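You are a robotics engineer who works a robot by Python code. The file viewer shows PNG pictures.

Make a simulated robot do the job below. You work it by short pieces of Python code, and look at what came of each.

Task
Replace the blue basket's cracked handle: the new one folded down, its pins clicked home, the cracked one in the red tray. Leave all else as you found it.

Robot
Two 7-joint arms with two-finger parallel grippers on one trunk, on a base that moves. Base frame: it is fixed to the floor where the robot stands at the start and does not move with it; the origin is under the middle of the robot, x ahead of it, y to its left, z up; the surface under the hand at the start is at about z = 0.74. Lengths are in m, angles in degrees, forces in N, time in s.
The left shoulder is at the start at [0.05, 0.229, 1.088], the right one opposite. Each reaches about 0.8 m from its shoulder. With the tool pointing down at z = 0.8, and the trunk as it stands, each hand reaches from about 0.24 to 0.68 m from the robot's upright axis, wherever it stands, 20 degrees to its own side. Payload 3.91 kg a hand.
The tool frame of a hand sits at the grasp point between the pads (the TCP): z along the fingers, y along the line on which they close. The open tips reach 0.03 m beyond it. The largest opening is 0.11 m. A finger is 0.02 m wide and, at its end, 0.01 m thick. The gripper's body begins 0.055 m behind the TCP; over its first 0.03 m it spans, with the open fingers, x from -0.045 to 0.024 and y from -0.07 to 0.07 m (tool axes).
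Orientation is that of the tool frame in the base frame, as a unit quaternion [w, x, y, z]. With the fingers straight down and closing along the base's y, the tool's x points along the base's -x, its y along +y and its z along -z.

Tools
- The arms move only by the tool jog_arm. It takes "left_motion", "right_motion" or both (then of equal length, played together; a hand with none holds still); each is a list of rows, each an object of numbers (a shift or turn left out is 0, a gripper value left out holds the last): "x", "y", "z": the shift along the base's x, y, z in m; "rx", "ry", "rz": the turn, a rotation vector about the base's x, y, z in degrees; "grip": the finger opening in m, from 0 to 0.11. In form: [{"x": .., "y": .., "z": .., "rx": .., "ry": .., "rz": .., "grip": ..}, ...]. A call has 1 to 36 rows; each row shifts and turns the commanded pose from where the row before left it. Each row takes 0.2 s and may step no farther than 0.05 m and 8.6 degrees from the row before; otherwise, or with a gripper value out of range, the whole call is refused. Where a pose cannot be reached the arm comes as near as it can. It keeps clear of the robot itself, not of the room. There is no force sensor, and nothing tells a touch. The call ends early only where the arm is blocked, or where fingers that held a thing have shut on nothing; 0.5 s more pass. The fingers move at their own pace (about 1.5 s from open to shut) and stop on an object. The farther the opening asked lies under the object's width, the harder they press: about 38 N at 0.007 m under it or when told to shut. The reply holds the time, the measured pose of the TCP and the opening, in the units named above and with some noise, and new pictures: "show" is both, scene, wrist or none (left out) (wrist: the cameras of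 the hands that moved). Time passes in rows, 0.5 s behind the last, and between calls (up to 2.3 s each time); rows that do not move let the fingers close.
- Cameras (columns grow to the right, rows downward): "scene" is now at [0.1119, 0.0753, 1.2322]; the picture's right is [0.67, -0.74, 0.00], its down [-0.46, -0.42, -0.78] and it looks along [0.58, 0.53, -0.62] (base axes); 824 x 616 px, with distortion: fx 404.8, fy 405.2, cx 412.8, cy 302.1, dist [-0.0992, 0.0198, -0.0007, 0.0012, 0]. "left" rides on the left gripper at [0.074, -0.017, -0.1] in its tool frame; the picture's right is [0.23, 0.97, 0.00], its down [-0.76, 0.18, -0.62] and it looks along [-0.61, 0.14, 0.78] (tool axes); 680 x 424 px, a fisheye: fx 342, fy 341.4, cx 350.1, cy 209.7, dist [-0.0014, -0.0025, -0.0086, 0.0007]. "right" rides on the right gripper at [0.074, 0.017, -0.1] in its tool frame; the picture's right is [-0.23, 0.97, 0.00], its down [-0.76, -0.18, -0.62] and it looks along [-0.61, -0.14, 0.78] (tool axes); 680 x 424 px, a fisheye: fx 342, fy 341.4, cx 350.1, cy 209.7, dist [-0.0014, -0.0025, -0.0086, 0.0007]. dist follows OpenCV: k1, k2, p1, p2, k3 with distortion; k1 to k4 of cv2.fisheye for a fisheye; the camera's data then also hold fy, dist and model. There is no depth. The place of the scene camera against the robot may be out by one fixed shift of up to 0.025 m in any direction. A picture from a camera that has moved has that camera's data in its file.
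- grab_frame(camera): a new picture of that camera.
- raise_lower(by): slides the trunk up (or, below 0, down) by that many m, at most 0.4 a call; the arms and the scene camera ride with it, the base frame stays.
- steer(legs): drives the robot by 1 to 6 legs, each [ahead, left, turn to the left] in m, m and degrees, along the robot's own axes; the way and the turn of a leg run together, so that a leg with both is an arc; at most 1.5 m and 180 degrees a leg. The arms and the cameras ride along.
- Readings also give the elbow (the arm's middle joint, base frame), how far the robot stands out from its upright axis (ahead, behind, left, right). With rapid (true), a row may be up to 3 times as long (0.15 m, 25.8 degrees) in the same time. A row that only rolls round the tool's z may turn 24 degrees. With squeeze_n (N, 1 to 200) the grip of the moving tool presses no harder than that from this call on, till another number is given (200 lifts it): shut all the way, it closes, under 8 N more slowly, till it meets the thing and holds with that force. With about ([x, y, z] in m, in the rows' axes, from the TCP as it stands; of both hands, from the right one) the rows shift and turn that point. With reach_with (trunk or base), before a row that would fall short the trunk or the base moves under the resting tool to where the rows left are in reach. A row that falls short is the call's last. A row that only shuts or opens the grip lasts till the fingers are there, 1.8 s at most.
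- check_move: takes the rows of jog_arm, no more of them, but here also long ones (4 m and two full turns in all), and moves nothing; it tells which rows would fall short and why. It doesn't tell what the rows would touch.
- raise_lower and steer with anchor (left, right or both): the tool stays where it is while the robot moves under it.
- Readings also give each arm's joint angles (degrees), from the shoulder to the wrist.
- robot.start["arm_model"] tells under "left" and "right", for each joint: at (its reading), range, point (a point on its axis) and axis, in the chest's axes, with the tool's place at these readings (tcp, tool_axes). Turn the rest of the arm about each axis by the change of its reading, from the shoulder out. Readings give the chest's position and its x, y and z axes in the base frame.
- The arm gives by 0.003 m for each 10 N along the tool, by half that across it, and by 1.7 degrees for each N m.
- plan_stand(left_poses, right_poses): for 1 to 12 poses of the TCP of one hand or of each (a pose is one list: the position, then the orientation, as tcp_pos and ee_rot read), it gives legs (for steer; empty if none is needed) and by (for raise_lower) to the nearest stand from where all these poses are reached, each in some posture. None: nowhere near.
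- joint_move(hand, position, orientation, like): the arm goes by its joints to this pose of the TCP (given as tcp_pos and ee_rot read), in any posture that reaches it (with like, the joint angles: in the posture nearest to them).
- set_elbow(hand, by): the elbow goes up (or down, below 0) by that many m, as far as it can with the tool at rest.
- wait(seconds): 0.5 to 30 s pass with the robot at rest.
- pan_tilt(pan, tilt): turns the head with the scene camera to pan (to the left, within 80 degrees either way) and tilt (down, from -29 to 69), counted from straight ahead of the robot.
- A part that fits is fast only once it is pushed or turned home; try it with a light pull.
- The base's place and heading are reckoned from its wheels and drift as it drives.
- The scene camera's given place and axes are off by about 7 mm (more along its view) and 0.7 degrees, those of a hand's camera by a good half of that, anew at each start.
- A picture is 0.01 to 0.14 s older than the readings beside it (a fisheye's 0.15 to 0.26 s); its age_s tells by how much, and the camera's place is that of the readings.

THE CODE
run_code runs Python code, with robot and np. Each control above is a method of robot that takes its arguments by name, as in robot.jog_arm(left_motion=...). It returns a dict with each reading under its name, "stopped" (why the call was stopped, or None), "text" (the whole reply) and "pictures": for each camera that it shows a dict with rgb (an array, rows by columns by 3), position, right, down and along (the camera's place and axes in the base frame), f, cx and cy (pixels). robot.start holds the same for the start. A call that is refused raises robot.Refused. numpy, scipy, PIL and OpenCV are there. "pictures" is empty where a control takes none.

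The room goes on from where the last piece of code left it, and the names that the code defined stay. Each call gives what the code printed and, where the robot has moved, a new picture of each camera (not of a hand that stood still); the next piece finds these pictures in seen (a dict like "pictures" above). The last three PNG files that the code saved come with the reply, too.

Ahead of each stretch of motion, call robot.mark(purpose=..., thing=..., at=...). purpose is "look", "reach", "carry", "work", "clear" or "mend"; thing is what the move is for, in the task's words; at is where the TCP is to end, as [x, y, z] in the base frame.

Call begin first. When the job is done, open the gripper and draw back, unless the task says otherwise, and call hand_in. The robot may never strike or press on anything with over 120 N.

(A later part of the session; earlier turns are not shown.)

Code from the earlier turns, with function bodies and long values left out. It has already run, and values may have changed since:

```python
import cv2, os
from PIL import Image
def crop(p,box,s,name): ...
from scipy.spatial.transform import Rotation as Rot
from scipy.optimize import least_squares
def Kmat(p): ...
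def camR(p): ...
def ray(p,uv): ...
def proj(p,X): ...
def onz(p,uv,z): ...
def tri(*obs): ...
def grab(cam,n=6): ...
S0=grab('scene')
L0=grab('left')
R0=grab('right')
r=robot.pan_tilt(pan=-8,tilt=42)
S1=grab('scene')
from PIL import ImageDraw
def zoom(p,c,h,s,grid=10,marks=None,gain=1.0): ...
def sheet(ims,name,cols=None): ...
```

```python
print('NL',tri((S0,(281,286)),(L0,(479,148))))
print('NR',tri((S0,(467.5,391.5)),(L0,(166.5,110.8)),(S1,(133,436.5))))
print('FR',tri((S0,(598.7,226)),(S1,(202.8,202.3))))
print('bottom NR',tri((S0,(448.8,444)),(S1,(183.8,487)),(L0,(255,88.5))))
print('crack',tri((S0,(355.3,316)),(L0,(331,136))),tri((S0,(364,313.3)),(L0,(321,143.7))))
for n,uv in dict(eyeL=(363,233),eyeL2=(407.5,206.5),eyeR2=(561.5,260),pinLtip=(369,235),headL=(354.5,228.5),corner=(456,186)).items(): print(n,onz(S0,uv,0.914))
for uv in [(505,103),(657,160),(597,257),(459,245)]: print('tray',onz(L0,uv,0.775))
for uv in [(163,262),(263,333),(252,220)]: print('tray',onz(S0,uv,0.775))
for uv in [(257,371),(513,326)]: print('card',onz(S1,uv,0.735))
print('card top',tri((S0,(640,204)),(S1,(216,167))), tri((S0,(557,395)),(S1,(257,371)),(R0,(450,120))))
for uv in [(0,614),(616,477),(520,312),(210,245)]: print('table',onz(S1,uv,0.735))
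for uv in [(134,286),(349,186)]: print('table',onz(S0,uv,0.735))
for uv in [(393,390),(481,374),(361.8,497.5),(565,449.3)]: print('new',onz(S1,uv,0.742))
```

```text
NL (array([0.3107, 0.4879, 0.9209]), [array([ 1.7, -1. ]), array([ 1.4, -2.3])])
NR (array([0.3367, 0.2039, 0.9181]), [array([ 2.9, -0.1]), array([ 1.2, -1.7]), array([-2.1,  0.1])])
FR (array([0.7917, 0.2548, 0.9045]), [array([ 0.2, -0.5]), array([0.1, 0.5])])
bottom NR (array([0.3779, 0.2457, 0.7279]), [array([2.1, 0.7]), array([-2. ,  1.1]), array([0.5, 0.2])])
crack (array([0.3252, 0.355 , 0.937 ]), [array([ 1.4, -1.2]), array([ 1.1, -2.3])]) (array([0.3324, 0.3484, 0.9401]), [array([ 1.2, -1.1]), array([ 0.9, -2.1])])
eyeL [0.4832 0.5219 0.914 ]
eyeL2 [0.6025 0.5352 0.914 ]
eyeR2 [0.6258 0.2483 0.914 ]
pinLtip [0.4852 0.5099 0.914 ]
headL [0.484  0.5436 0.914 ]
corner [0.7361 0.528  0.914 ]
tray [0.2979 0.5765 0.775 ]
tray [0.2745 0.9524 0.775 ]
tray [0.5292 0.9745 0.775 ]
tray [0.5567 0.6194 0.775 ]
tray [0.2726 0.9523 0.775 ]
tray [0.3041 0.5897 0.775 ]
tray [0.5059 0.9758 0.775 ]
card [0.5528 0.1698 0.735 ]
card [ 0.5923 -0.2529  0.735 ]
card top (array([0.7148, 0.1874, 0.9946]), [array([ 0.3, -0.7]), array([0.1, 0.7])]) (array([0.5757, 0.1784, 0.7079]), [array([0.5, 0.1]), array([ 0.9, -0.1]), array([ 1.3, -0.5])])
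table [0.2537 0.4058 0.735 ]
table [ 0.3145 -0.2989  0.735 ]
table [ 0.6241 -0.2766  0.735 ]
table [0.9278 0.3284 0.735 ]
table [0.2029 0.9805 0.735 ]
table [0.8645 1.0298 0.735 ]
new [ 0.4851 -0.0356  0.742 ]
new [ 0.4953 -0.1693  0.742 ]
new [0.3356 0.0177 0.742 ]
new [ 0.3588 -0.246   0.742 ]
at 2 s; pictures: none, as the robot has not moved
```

```python
AM=robot.start['arm_model']
def fk(h,q,allp=False):
    m=AM[h]; R=np.eye(3); t=np.zeros(3); pts=[]
    for i in range(7):
        p=np.array(m['point'][i]); a=np.array(m['axis'][i]); a=a/np.linalg.norm(a)
        pts.append(R@p+t)
        Ri=Rot.from_rotvec(a*np.radians(q[i]-m['at'][i])).as_matrix()
        t=t+R@(p-Ri@p); R=R@Ri
    out=(R@np.array(m['tcp'])+t, R@np.array(m['tool_axes']).T)
    return out+(np.array(pts),) if allp else out
Rdown=np.diag([-1.,1,-1])
def Ryaw(a): return Rot.from_euler('z',a,degrees=True).as_matrix()@Rdown
def quat(R): q=Rot.from_matrix(R).as_quat(); return [q[3],q[0],q[1],q[2]]
def q2R(q): return Rot.from_quat([q[1],q[2],q[3],q[0]]).as_matrix()
def ik(h,pos,R,chest,q0):
    rg=np.array(AM[h]['range'])
    q0=np.clip(q0,rg[:,0]+.1,rg[:,1]-.1)
    def f(q):
        p,Rr=fk(h,q); return np.r_[(p+chest-pos)*1000,np.degrees(Rot.from_matrix(Rr@R.T).as_rotvec())*3,(q-q0)*0.02]
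    s=least_squares(f,q0,bounds=(rg[:,0],rg[:,1])); return s.x,np.linalg.norm(s.fun[:6])
for cz in (1.089,1.19):
  ch=np.array([0,0.3,cz]); print(cz)
  for h,seq in dict(left=[(.28,.655,1.085,0),(.484,.544,.935,-85),(.45,.76,.77,-85),(.45,.7,1.0,-85),(.487,.49,.915,-85),(.335,.36,.94,-85),(.335,.775,.77,-85)],
                    right=[(.41,.35,1.093,0),(.508,.265,.915,95),(.51,.18,.935,95),(.45,.1,.765,95),(.49,-.1,.765,-85),(.42,0,1.0,-85),(.335,.36,.94,95)]).items():
    q=np.array(robot.start[h+'_joint angles']); prev=np.array(seq[0])
    for s in seq[1:]:
        for a in np.linspace(0,1,8)[1:]:
            w=prev+(np.array(s)-prev)*a; q,e=ik(h,w[:3],Ryaw(w[3]),ch,q)
        prev=np.array(s); print(h,s,q.round(0),round(e,1),(fk(h,q,True)[2][3]+ch).round(2))
print(robot.plan_stand(left_poses=[[.484,.544,.935]+quat(Ryaw(-85)),[.335,.775,.77]+quat(Ryaw(-85)),[.335,.36,.94]+quat(Ryaw(-85))],right_poses=[[.508,.265,.915]+quat(Ryaw(95)),[.49,-.1,.765]+quat(Ryaw(-85)),[.335,.36,.94]+quat(Ryaw(95))])['text'])
```

```text
1.089
left (0.484, 0.544, 0.935, -85) [-51. 142.  41.  97. 119. -67. -45.] 0.0 [0.26 0.71 1.24]
left (0.45, 0.76, 0.77, -85) [-66. 121.  28.  84. 111. -51. -74.] 0.0 [0.21 0.79 1.14]
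left (0.45, 0.7, 1.0, -85) [-34. 123.  30.  94. 117. -81. -65.] 0.0 [0.16 0.78 1.23]
left (0.487, 0.49, 0.915, -85) [-59. 147.  49.  96. 115. -67. -37.] 0.0 [0.29 0.69 1.22]
left (0.335, 0.36, 0.94, -85) [-66. 147.  74. 125. 105. -72.   3.] 19.9 [0.3  0.68 1.19]
left (0.335, 0.775, 0.77, -85) [-66.  90.  42. 106.  83. -67. -67.] 0.0 [0.07 0.84 1.08]
right (0.508, 0.265, 0.915, 95) [ 84.  15. -78.  79.  82. -99. -32.] 0.0 [0.35 0.01 1.06]
right (0.51, 0.18, 0.935, 95) [  85.   28.  -76.   86.   85. -101.  -38.] 0.0 [ 0.33 -0.06  1.07]
right (0.45, 0.1, 0.765, 95) [ 67.  45. -84. 100.  72. -83. -40.] 0.0 [ 0.27 -0.13  1.  ]
right (0.49, -0.1, 0.765, -85) [ 58.  59. -68.  81.  75. -82. 105.] 0.0 [ 0.21 -0.18  1.  ]
right (0.42, 0, 1.0, -85) [  80.   60.  -58.  108.   92. -114.  132.] 0.0 [ 0.22 -0.19  1.07]
right (0.335, 0.36, 0.94, 95) [  82.    3.  -75.  104.   85. -106.    4.] 0.0 [0.36 0.07 1.05]
1.19
left (0.484, 0.544, 0.935, -85) [-64. 143.  40.  96. 111. -56. -42.] 0.0 [0.29 0.7  1.29]
left (0.45, 0.76, 0.77, -85) [-66. 138.  -0.  89. 138. -19. -85.] 49.8 [0.27 0.74 1.27]
left (0.45, 0.7, 1.0, -85) [-37. 147.  -2.  97. 145. -46. -83.] 0.0 [0.22 0.7  1.39]
left (0.487, 0.49, 0.915, -85) [-66. 147.  41.  99. 108. -50. -34.] 18.6 [0.3  0.69 1.28]
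left (0.335, 0.36, 0.94, -85) [-66. 147.  54. 128.  92. -51.   4.] 45.3 [0.3  0.68 1.29]
left (0.335, 0.775, 0.77, -85) [-66. 124.   0.  96. 110. -21. -70.] 5.2 [0.22 0.79 1.24]
right (0.508, 0.265, 0.915, 95) [ 78.  15. -87.  76.  78. -87. -33.] 0.0 [0.35 0.01 1.13]
right (0.51, 0.18, 0.935, 95) [ 79.  28. -86.  85.  80. -88. -39.] 0.0 [ 0.33 -0.06  1.14]
right (0.45, 0.1, 0.765, 95) [ 62.  40. -94.  89.  68. -69. -41.] 0.0 [ 0.27 -0.11  1.07]
right (0.49, -0.1, 0.765, -85) [ 53.  52. -74.  68.  74. -69. 101.] 0.0 [ 0.22 -0.16  1.07]
right (0.42, 0, 1.0, -85) [ 70.  63. -66. 111.  84. -99. 131.] 0.0 [ 0.2  -0.2   1.14]
right (0.335, 0.36, 0.94, 95) [ 76.   6. -88. 103.  76. -94.   2.] 0.0 [0.35 0.06 1.11]
legs: [[0.075, 0.225, 0.0]]
by: 0.0
at 2 s; pictures: scene
```

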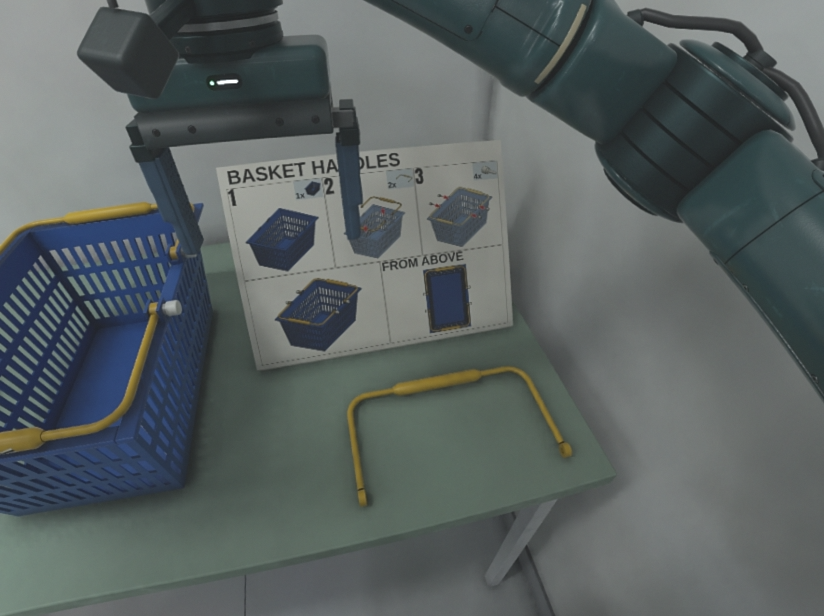

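```python
robot.mark(purpose='reach',thing='blue basket (stand in front of it)',at=[0.4135,0.3325,1.093])
r=robot.steer(legs=[[0,0.28,0]]); print(r['stopped'])
S2=grab('scene')
robot.mark(purpose='look',thing='blue basket and its pins',at=list(r['right_tcp_pos']))
r=robot.pan_tilt(pan=14,tilt=46); print(r['text'])
S3=grab('scene');L3=grab('left');R3=grab('right'); st=r
```

```text
None
time: 6.0
left_tcp_pos: [0.278, 0.6373, 1.0853]
left_ee_rot: [0.0, 0.0, 1.0, 0.0]
left_gripper_width: 0.11
left_joint angles: [19.4, 114.3, 7.9, 124.3, 125.3, -98.7, 34.5]
left_elbow: [0.023, 0.7928, 1.2163]
right_tcp_pos: [0.4142, 0.3329, 1.0938]
right_ee_rot: [0.0, 0.0, 1.0, -0.001]
right_gripper_width: 0.11
right_joint angles: [100.7, 0.2, -66.3, 78.0, 96.3, -115.2, 81.4]
right_elbow: [0.3532, 0.0683, 1.1552]
trunk travel left (down, up): [-0.308, 0.195]
robot x, y, heading: [-0.0029, 0.2828, 0.1]
stands out: [0.458, 0.295, 0.584, 0.295]
chest position: [-0.0012, 0.2809, 1.0888]
chest axes: [[1.0, -0.0004, 0.0], [0.0004, 1.0, 0.0], [0.0, 0.0, 1.0]]
head pan, tilt: [13.9, 45.9]
at 6 s; pictures: scene, right, left
```

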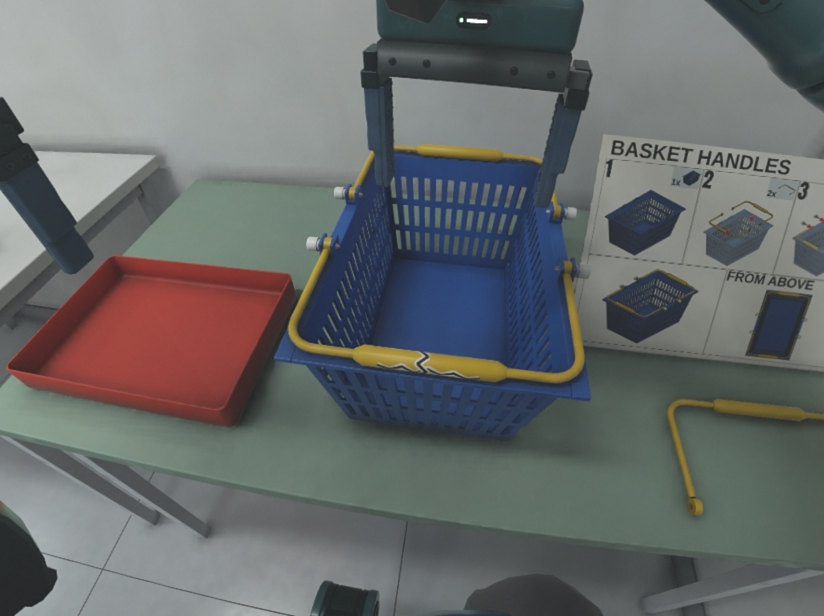

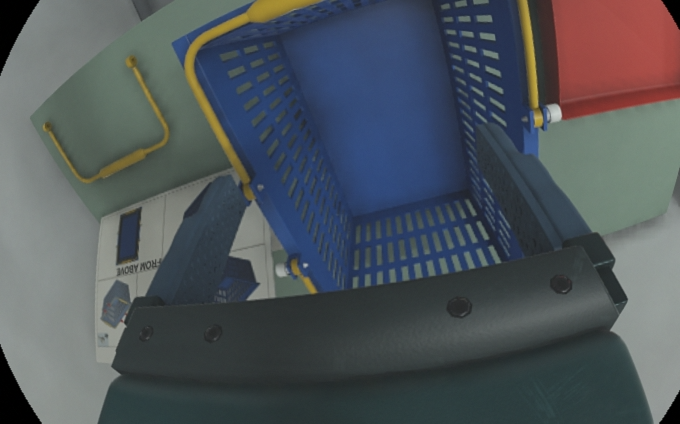

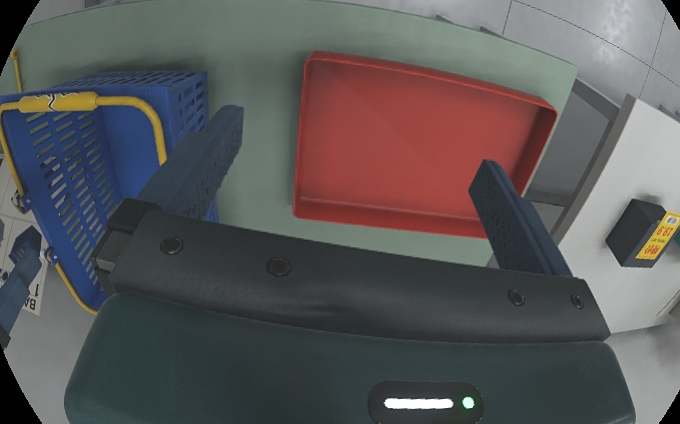

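```python
sheet([zoom(S3,(320,244),20,13,gain=1.3),zoom(S3,(575,269),20,13,gain=1.3),zoom(S3,(346,193),20,13,gain=1.3),zoom(S3,(563,212),20,13,gain=1.3),zoom(R3,(544,116),20,13,gain=1.3),zoom(R3,(252,190),20,13,gain=1.3),zoom(R3,(293,268),20,13,gain=1.3),zoom(R3,(182,48),20,13,gain=1.3),zoom(S3,(422,362),20,13,gain=1.3)],'a.png',3)
sheet([zoom(S3,(282,355),15,13,gain=1.4),zoom(S3,(585,395),15,13,gain=1.4),zoom(S3,(695,506),15,13,gain=1.4),zoom(S3,(510,435),15,13,gain=1.4),zoom(R3,(131,63),15,13,gain=1.4),zoom(R3,(47,127),15,13,gain=1.4),zoom(L3,(50,101),15,13,gain=1.4),zoom(L3,(203,75),15,13,gain=1.4),zoom(S3,(352,418),15,13,gain=1.4),zoom(L0,(400,108),15,13,gain=1.4),zoom(L0,(256,92),15,13,gain=1.4),zoom(S0,(343,372),15,13,gain=1.4)],'b.png',4)
crop(S2,(0,0,824,616),2,'c.png')
```

```text
at 6 s; pictures: a.png, b.png, c.png
```

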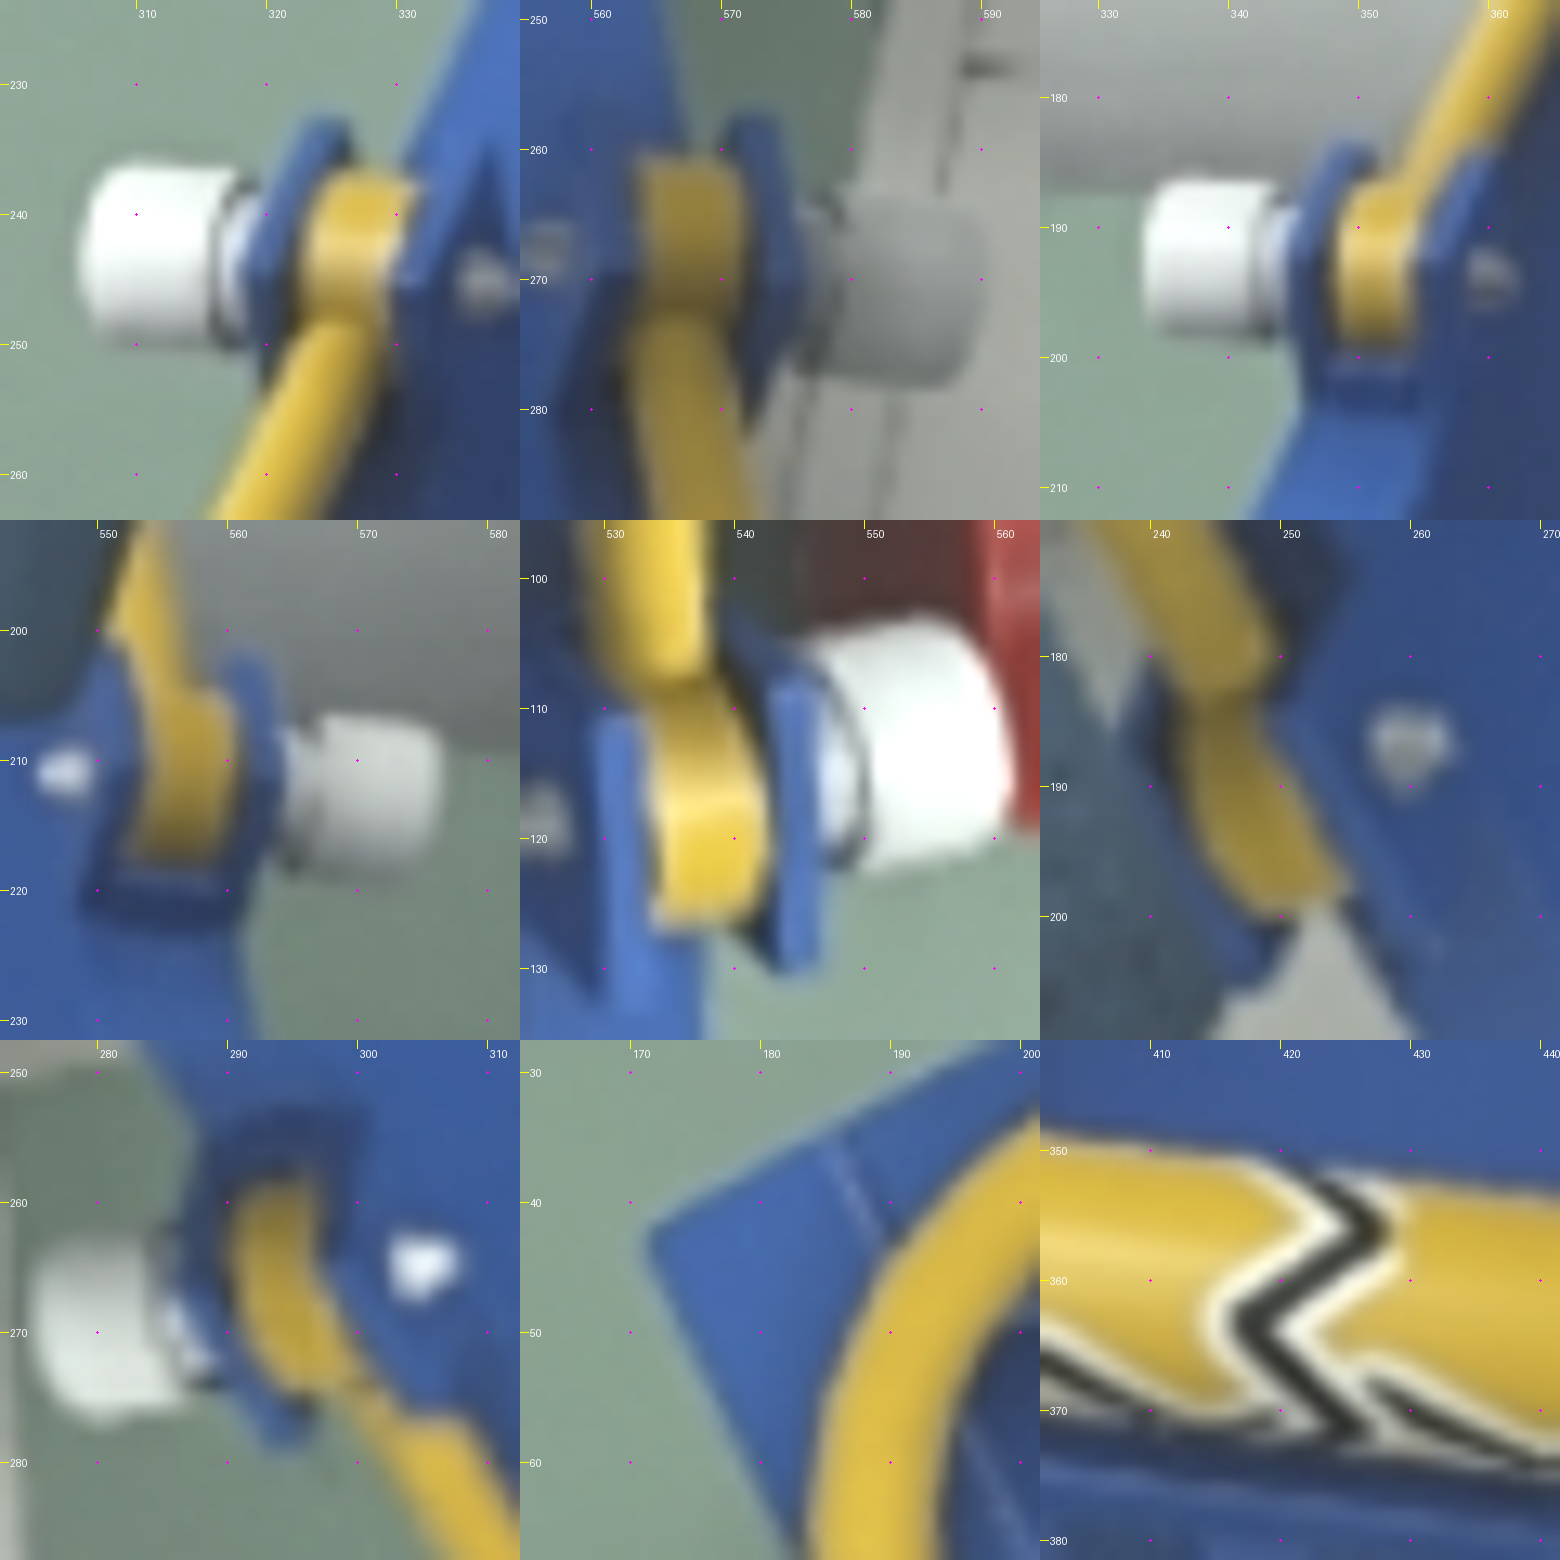

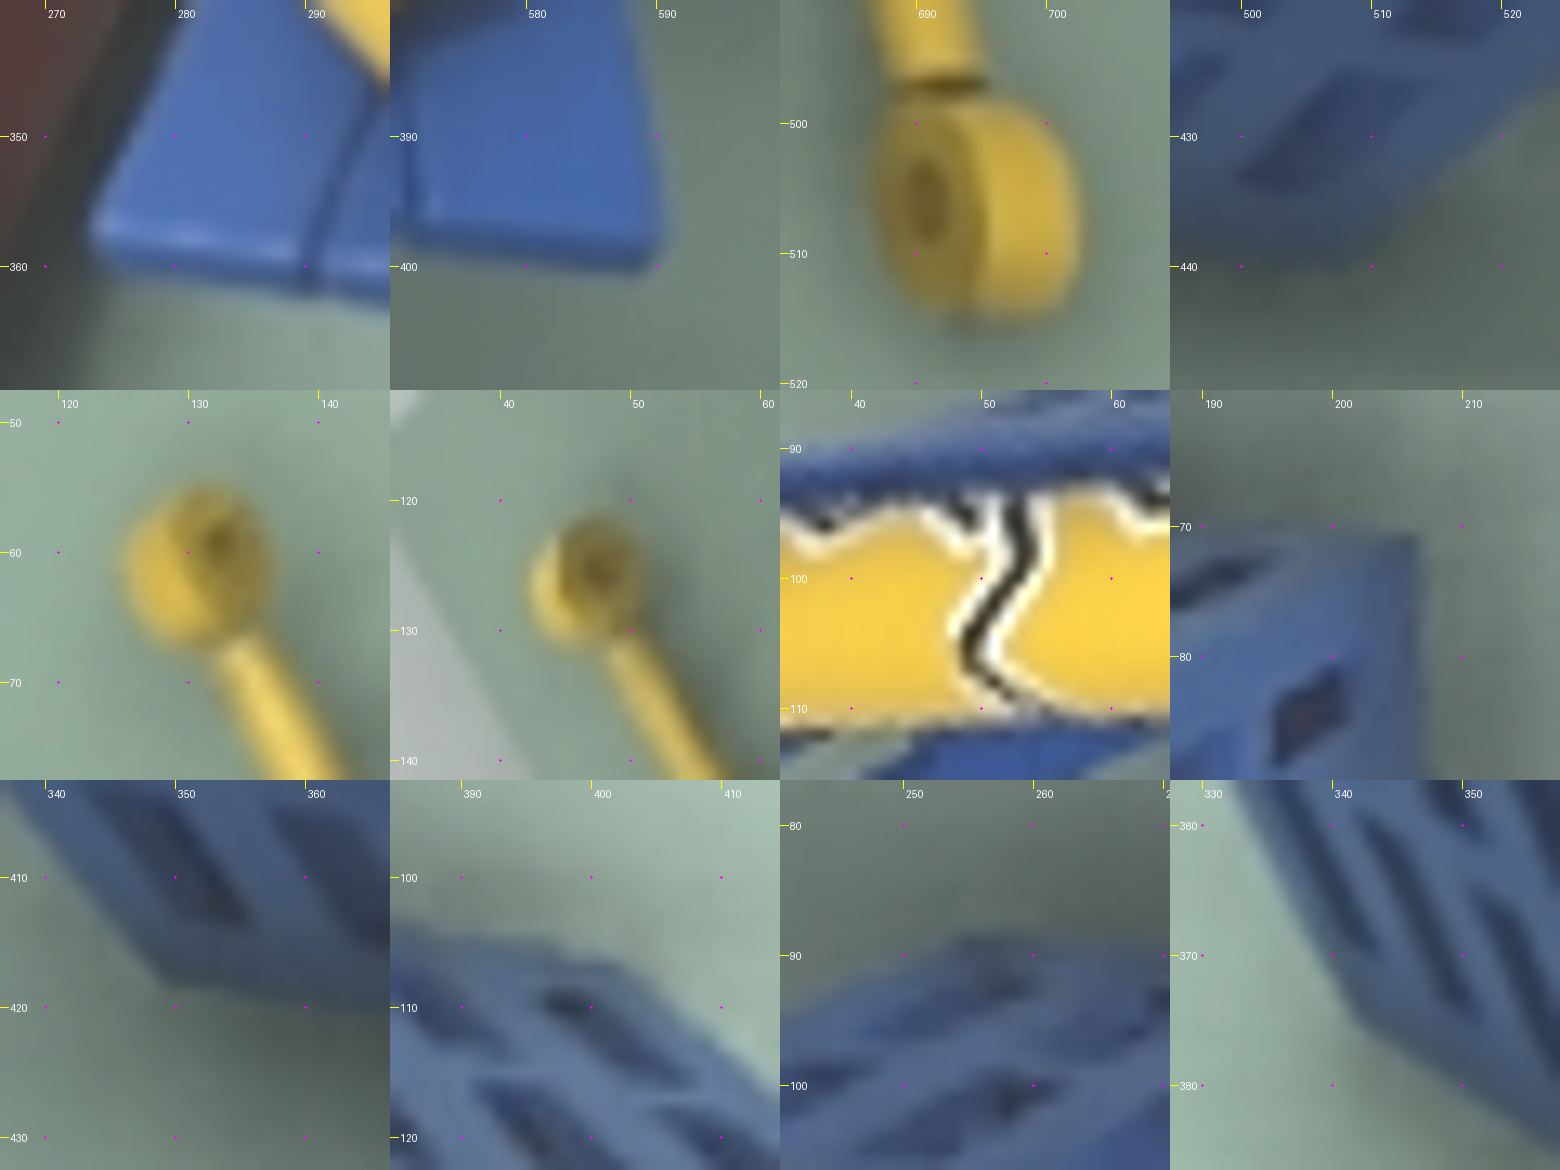

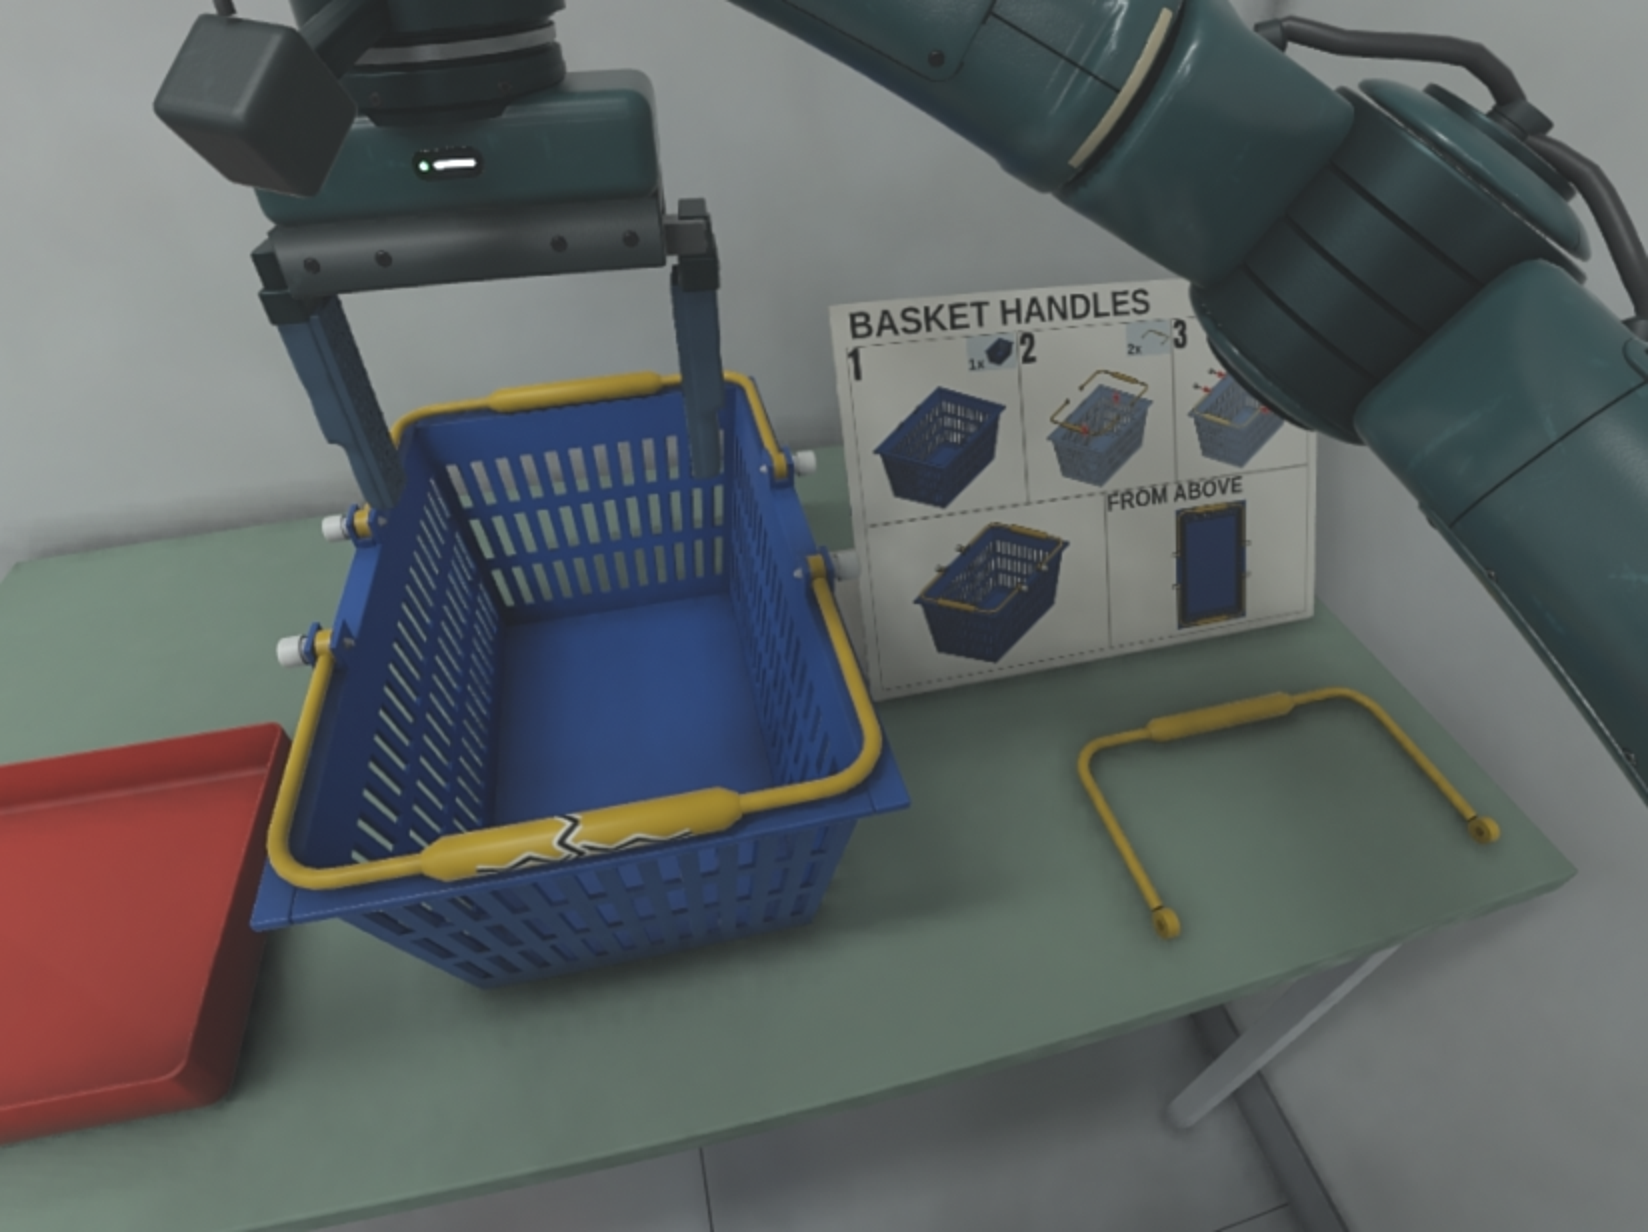

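```python
def tips(pos,R,w):
    return np.array([np.array(pos)+R@np.array([sx*.01,sy*(w/2+t),.03]) for sy in(-1,1) for t in (0,.01) for sx in (-1,1)])
tr=tips(st['right_tcp_pos'],q2R(st['right_ee_rot']),.11); tl=tips(st['left_tcp_pos'],q2R(st['left_ee_rot']),.11)
sheet([zoom(R3,(225,195),32,8,gain=1.6,marks=proj(R3,tr)),zoom(R3,(490,145),32,8,gain=1.6,marks=proj(R3,tr)),zoom(R0,(490,145),32,8,gain=1.6,marks=proj(R3,tr)),
zoom(L3,(232,125),32,8,gain=1.6,marks=proj(L3,tl)),zoom(L3,(485,180),32,8,gain=1.6,marks=proj(L3,tl)),zoom(S3,(72,255),32,8,gain=1.6,marks=proj(S3,tl)),
zoom(S3,(385,170),32,8,gain=1.6,marks=proj(S3,tr)),zoom(S3,(545,190),32,8,gain=1.6,marks=proj(S3,tr))],'a.png',3)
print(proj(R3,tr),proj(L3,tl))
sheet([zoom(S2,(156,322),20,10,gain=1.3),zoom(S2,(413,284),20,10,gain=1.3),zoom(S2,(177,262),20,10,gain=1.3),zoom(S2,(394,233),20,10,gain=1.3),zoom(S2,(132,458),20,10,gain=1.3),zoom(S2,(448,398),20,10,gain=1.3),zoom(S2,(582,461),20,10,gain=1.3),zoom(S2,(741,414),20,10,gain=1.3),zoom(S2,(284,418),20,10,gain=1.3)],'b.png',4)
```

```text
[[245.4685 199.4177]
 [229.1559 166.0395]
 [228.2075 203.1512]
 [211.3186 170.7482]
 [471.9571 155.7242]
 [470.001  116.1562]
 [492.1369 152.31  ]
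 [491.5187 112.9261]] [[221.9329 155.3757]
 [223.528  115.3818]
 [201.7205 151.974 ]
 [201.9823 112.2048]
 [451.3535 199.3857]
 [467.7531 165.4807]
 [468.9437 203.1666]
 [485.9552 170.2584]]
at 6 s; pictures: a.png, b.png
```

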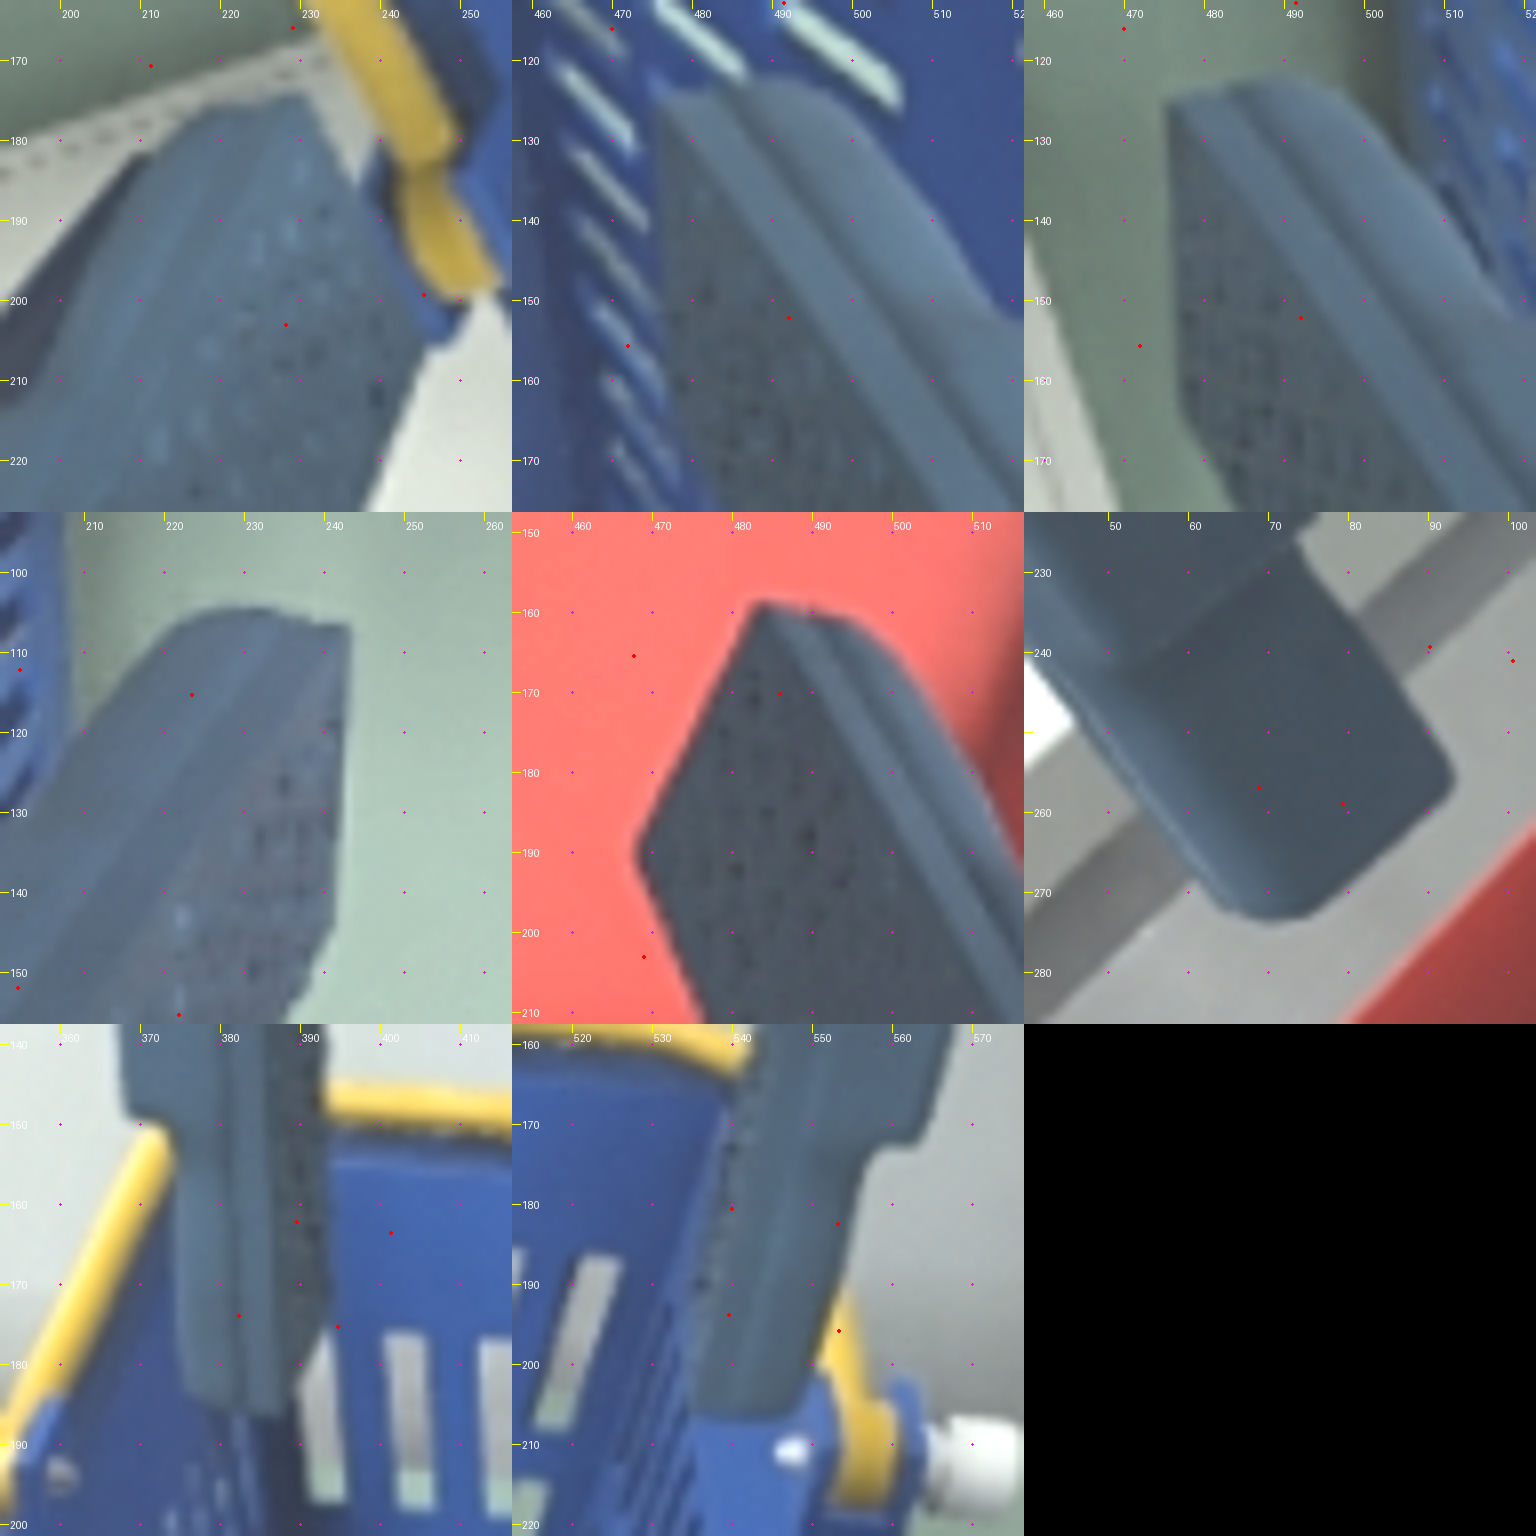

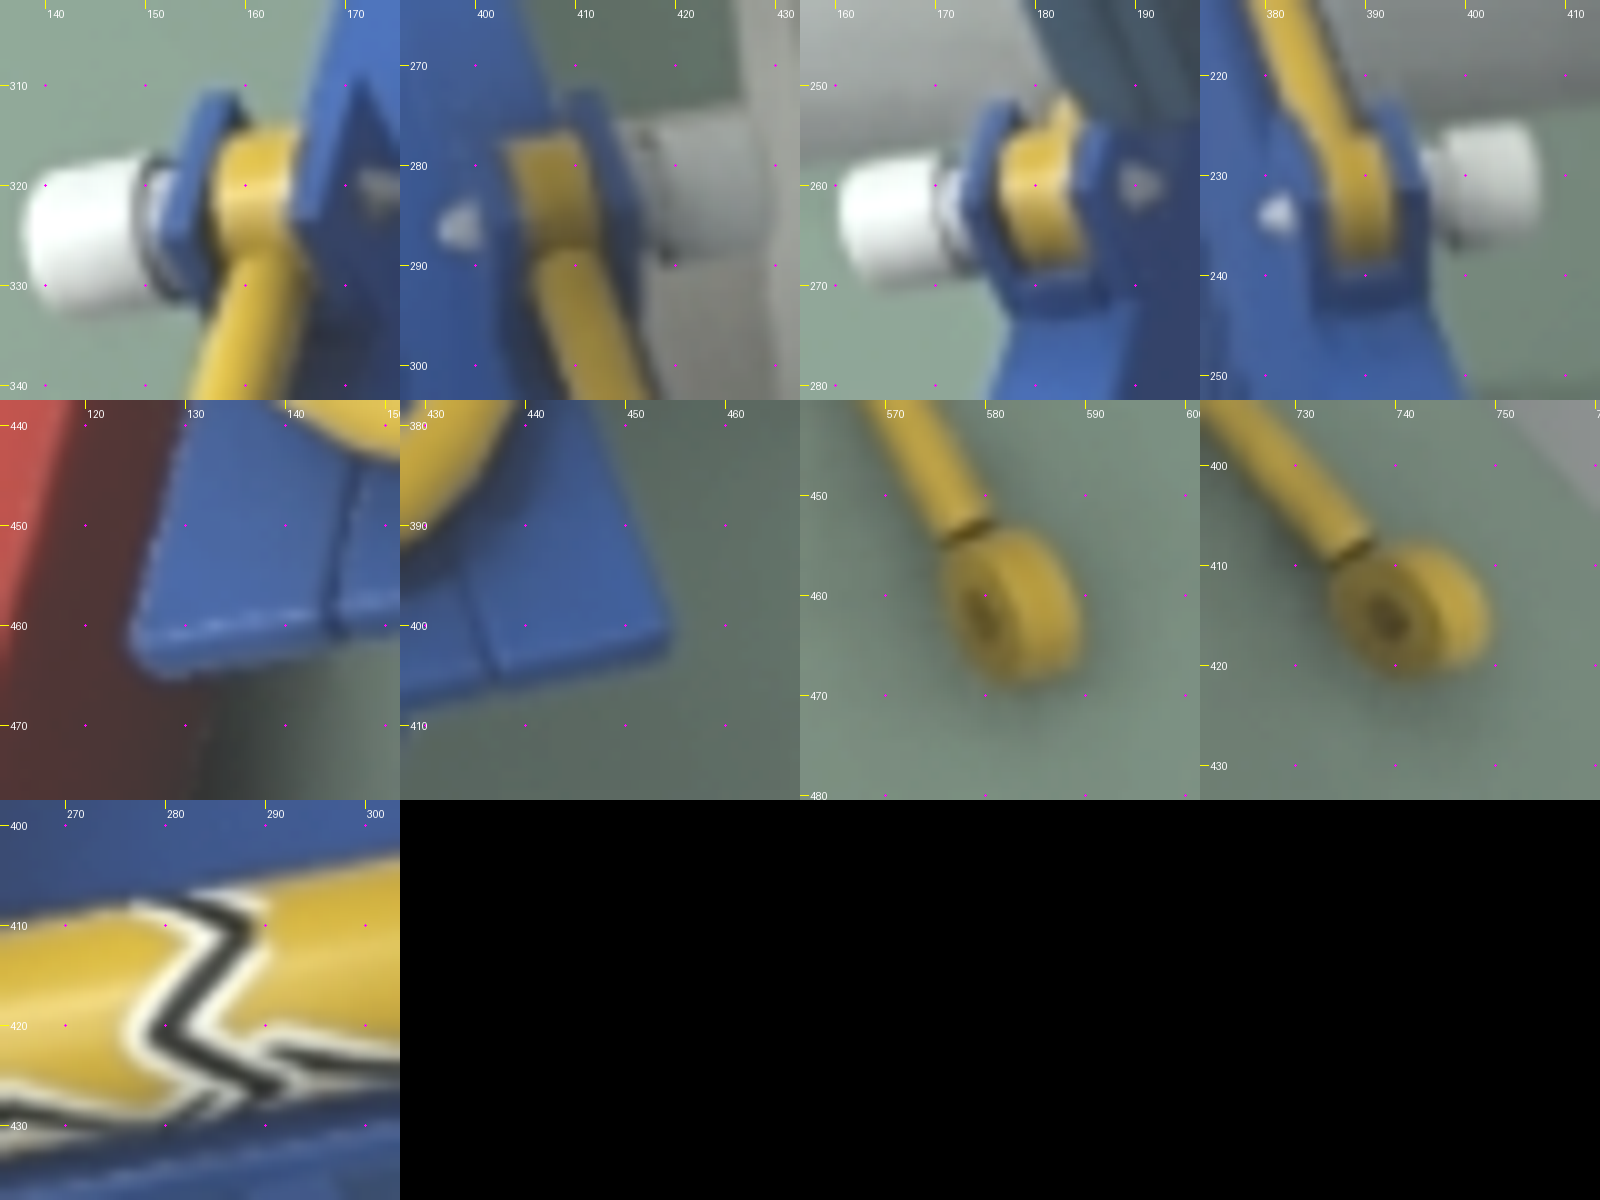

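```python
sheet([zoom(R3,c,18,10,gain=3) for c in [(146,333),(212,333),(458,307),(561,284)]]+[zoom(L3,c,18,10,gain=3) for c in [(171,245),(278,266),(516,297),(577,301)]]+[zoom(S3,c,18,10,gain=3) for c in [(393,61),(427,60),(514,70),(552,75)]]+[zoom(S2,c,18,10,gain=3) for c in [(156,132),(192,129),(279,122),(315,120)]],'a.png',4)
sheet([zoom(S0,(275,175),(80,110),5,gain=2,grid=20),zoom(S0,(690,200),(80,110),5,gain=2,grid=20)],'b.png')
```

```text
at 6 s; pictures: a.png, b.png
```

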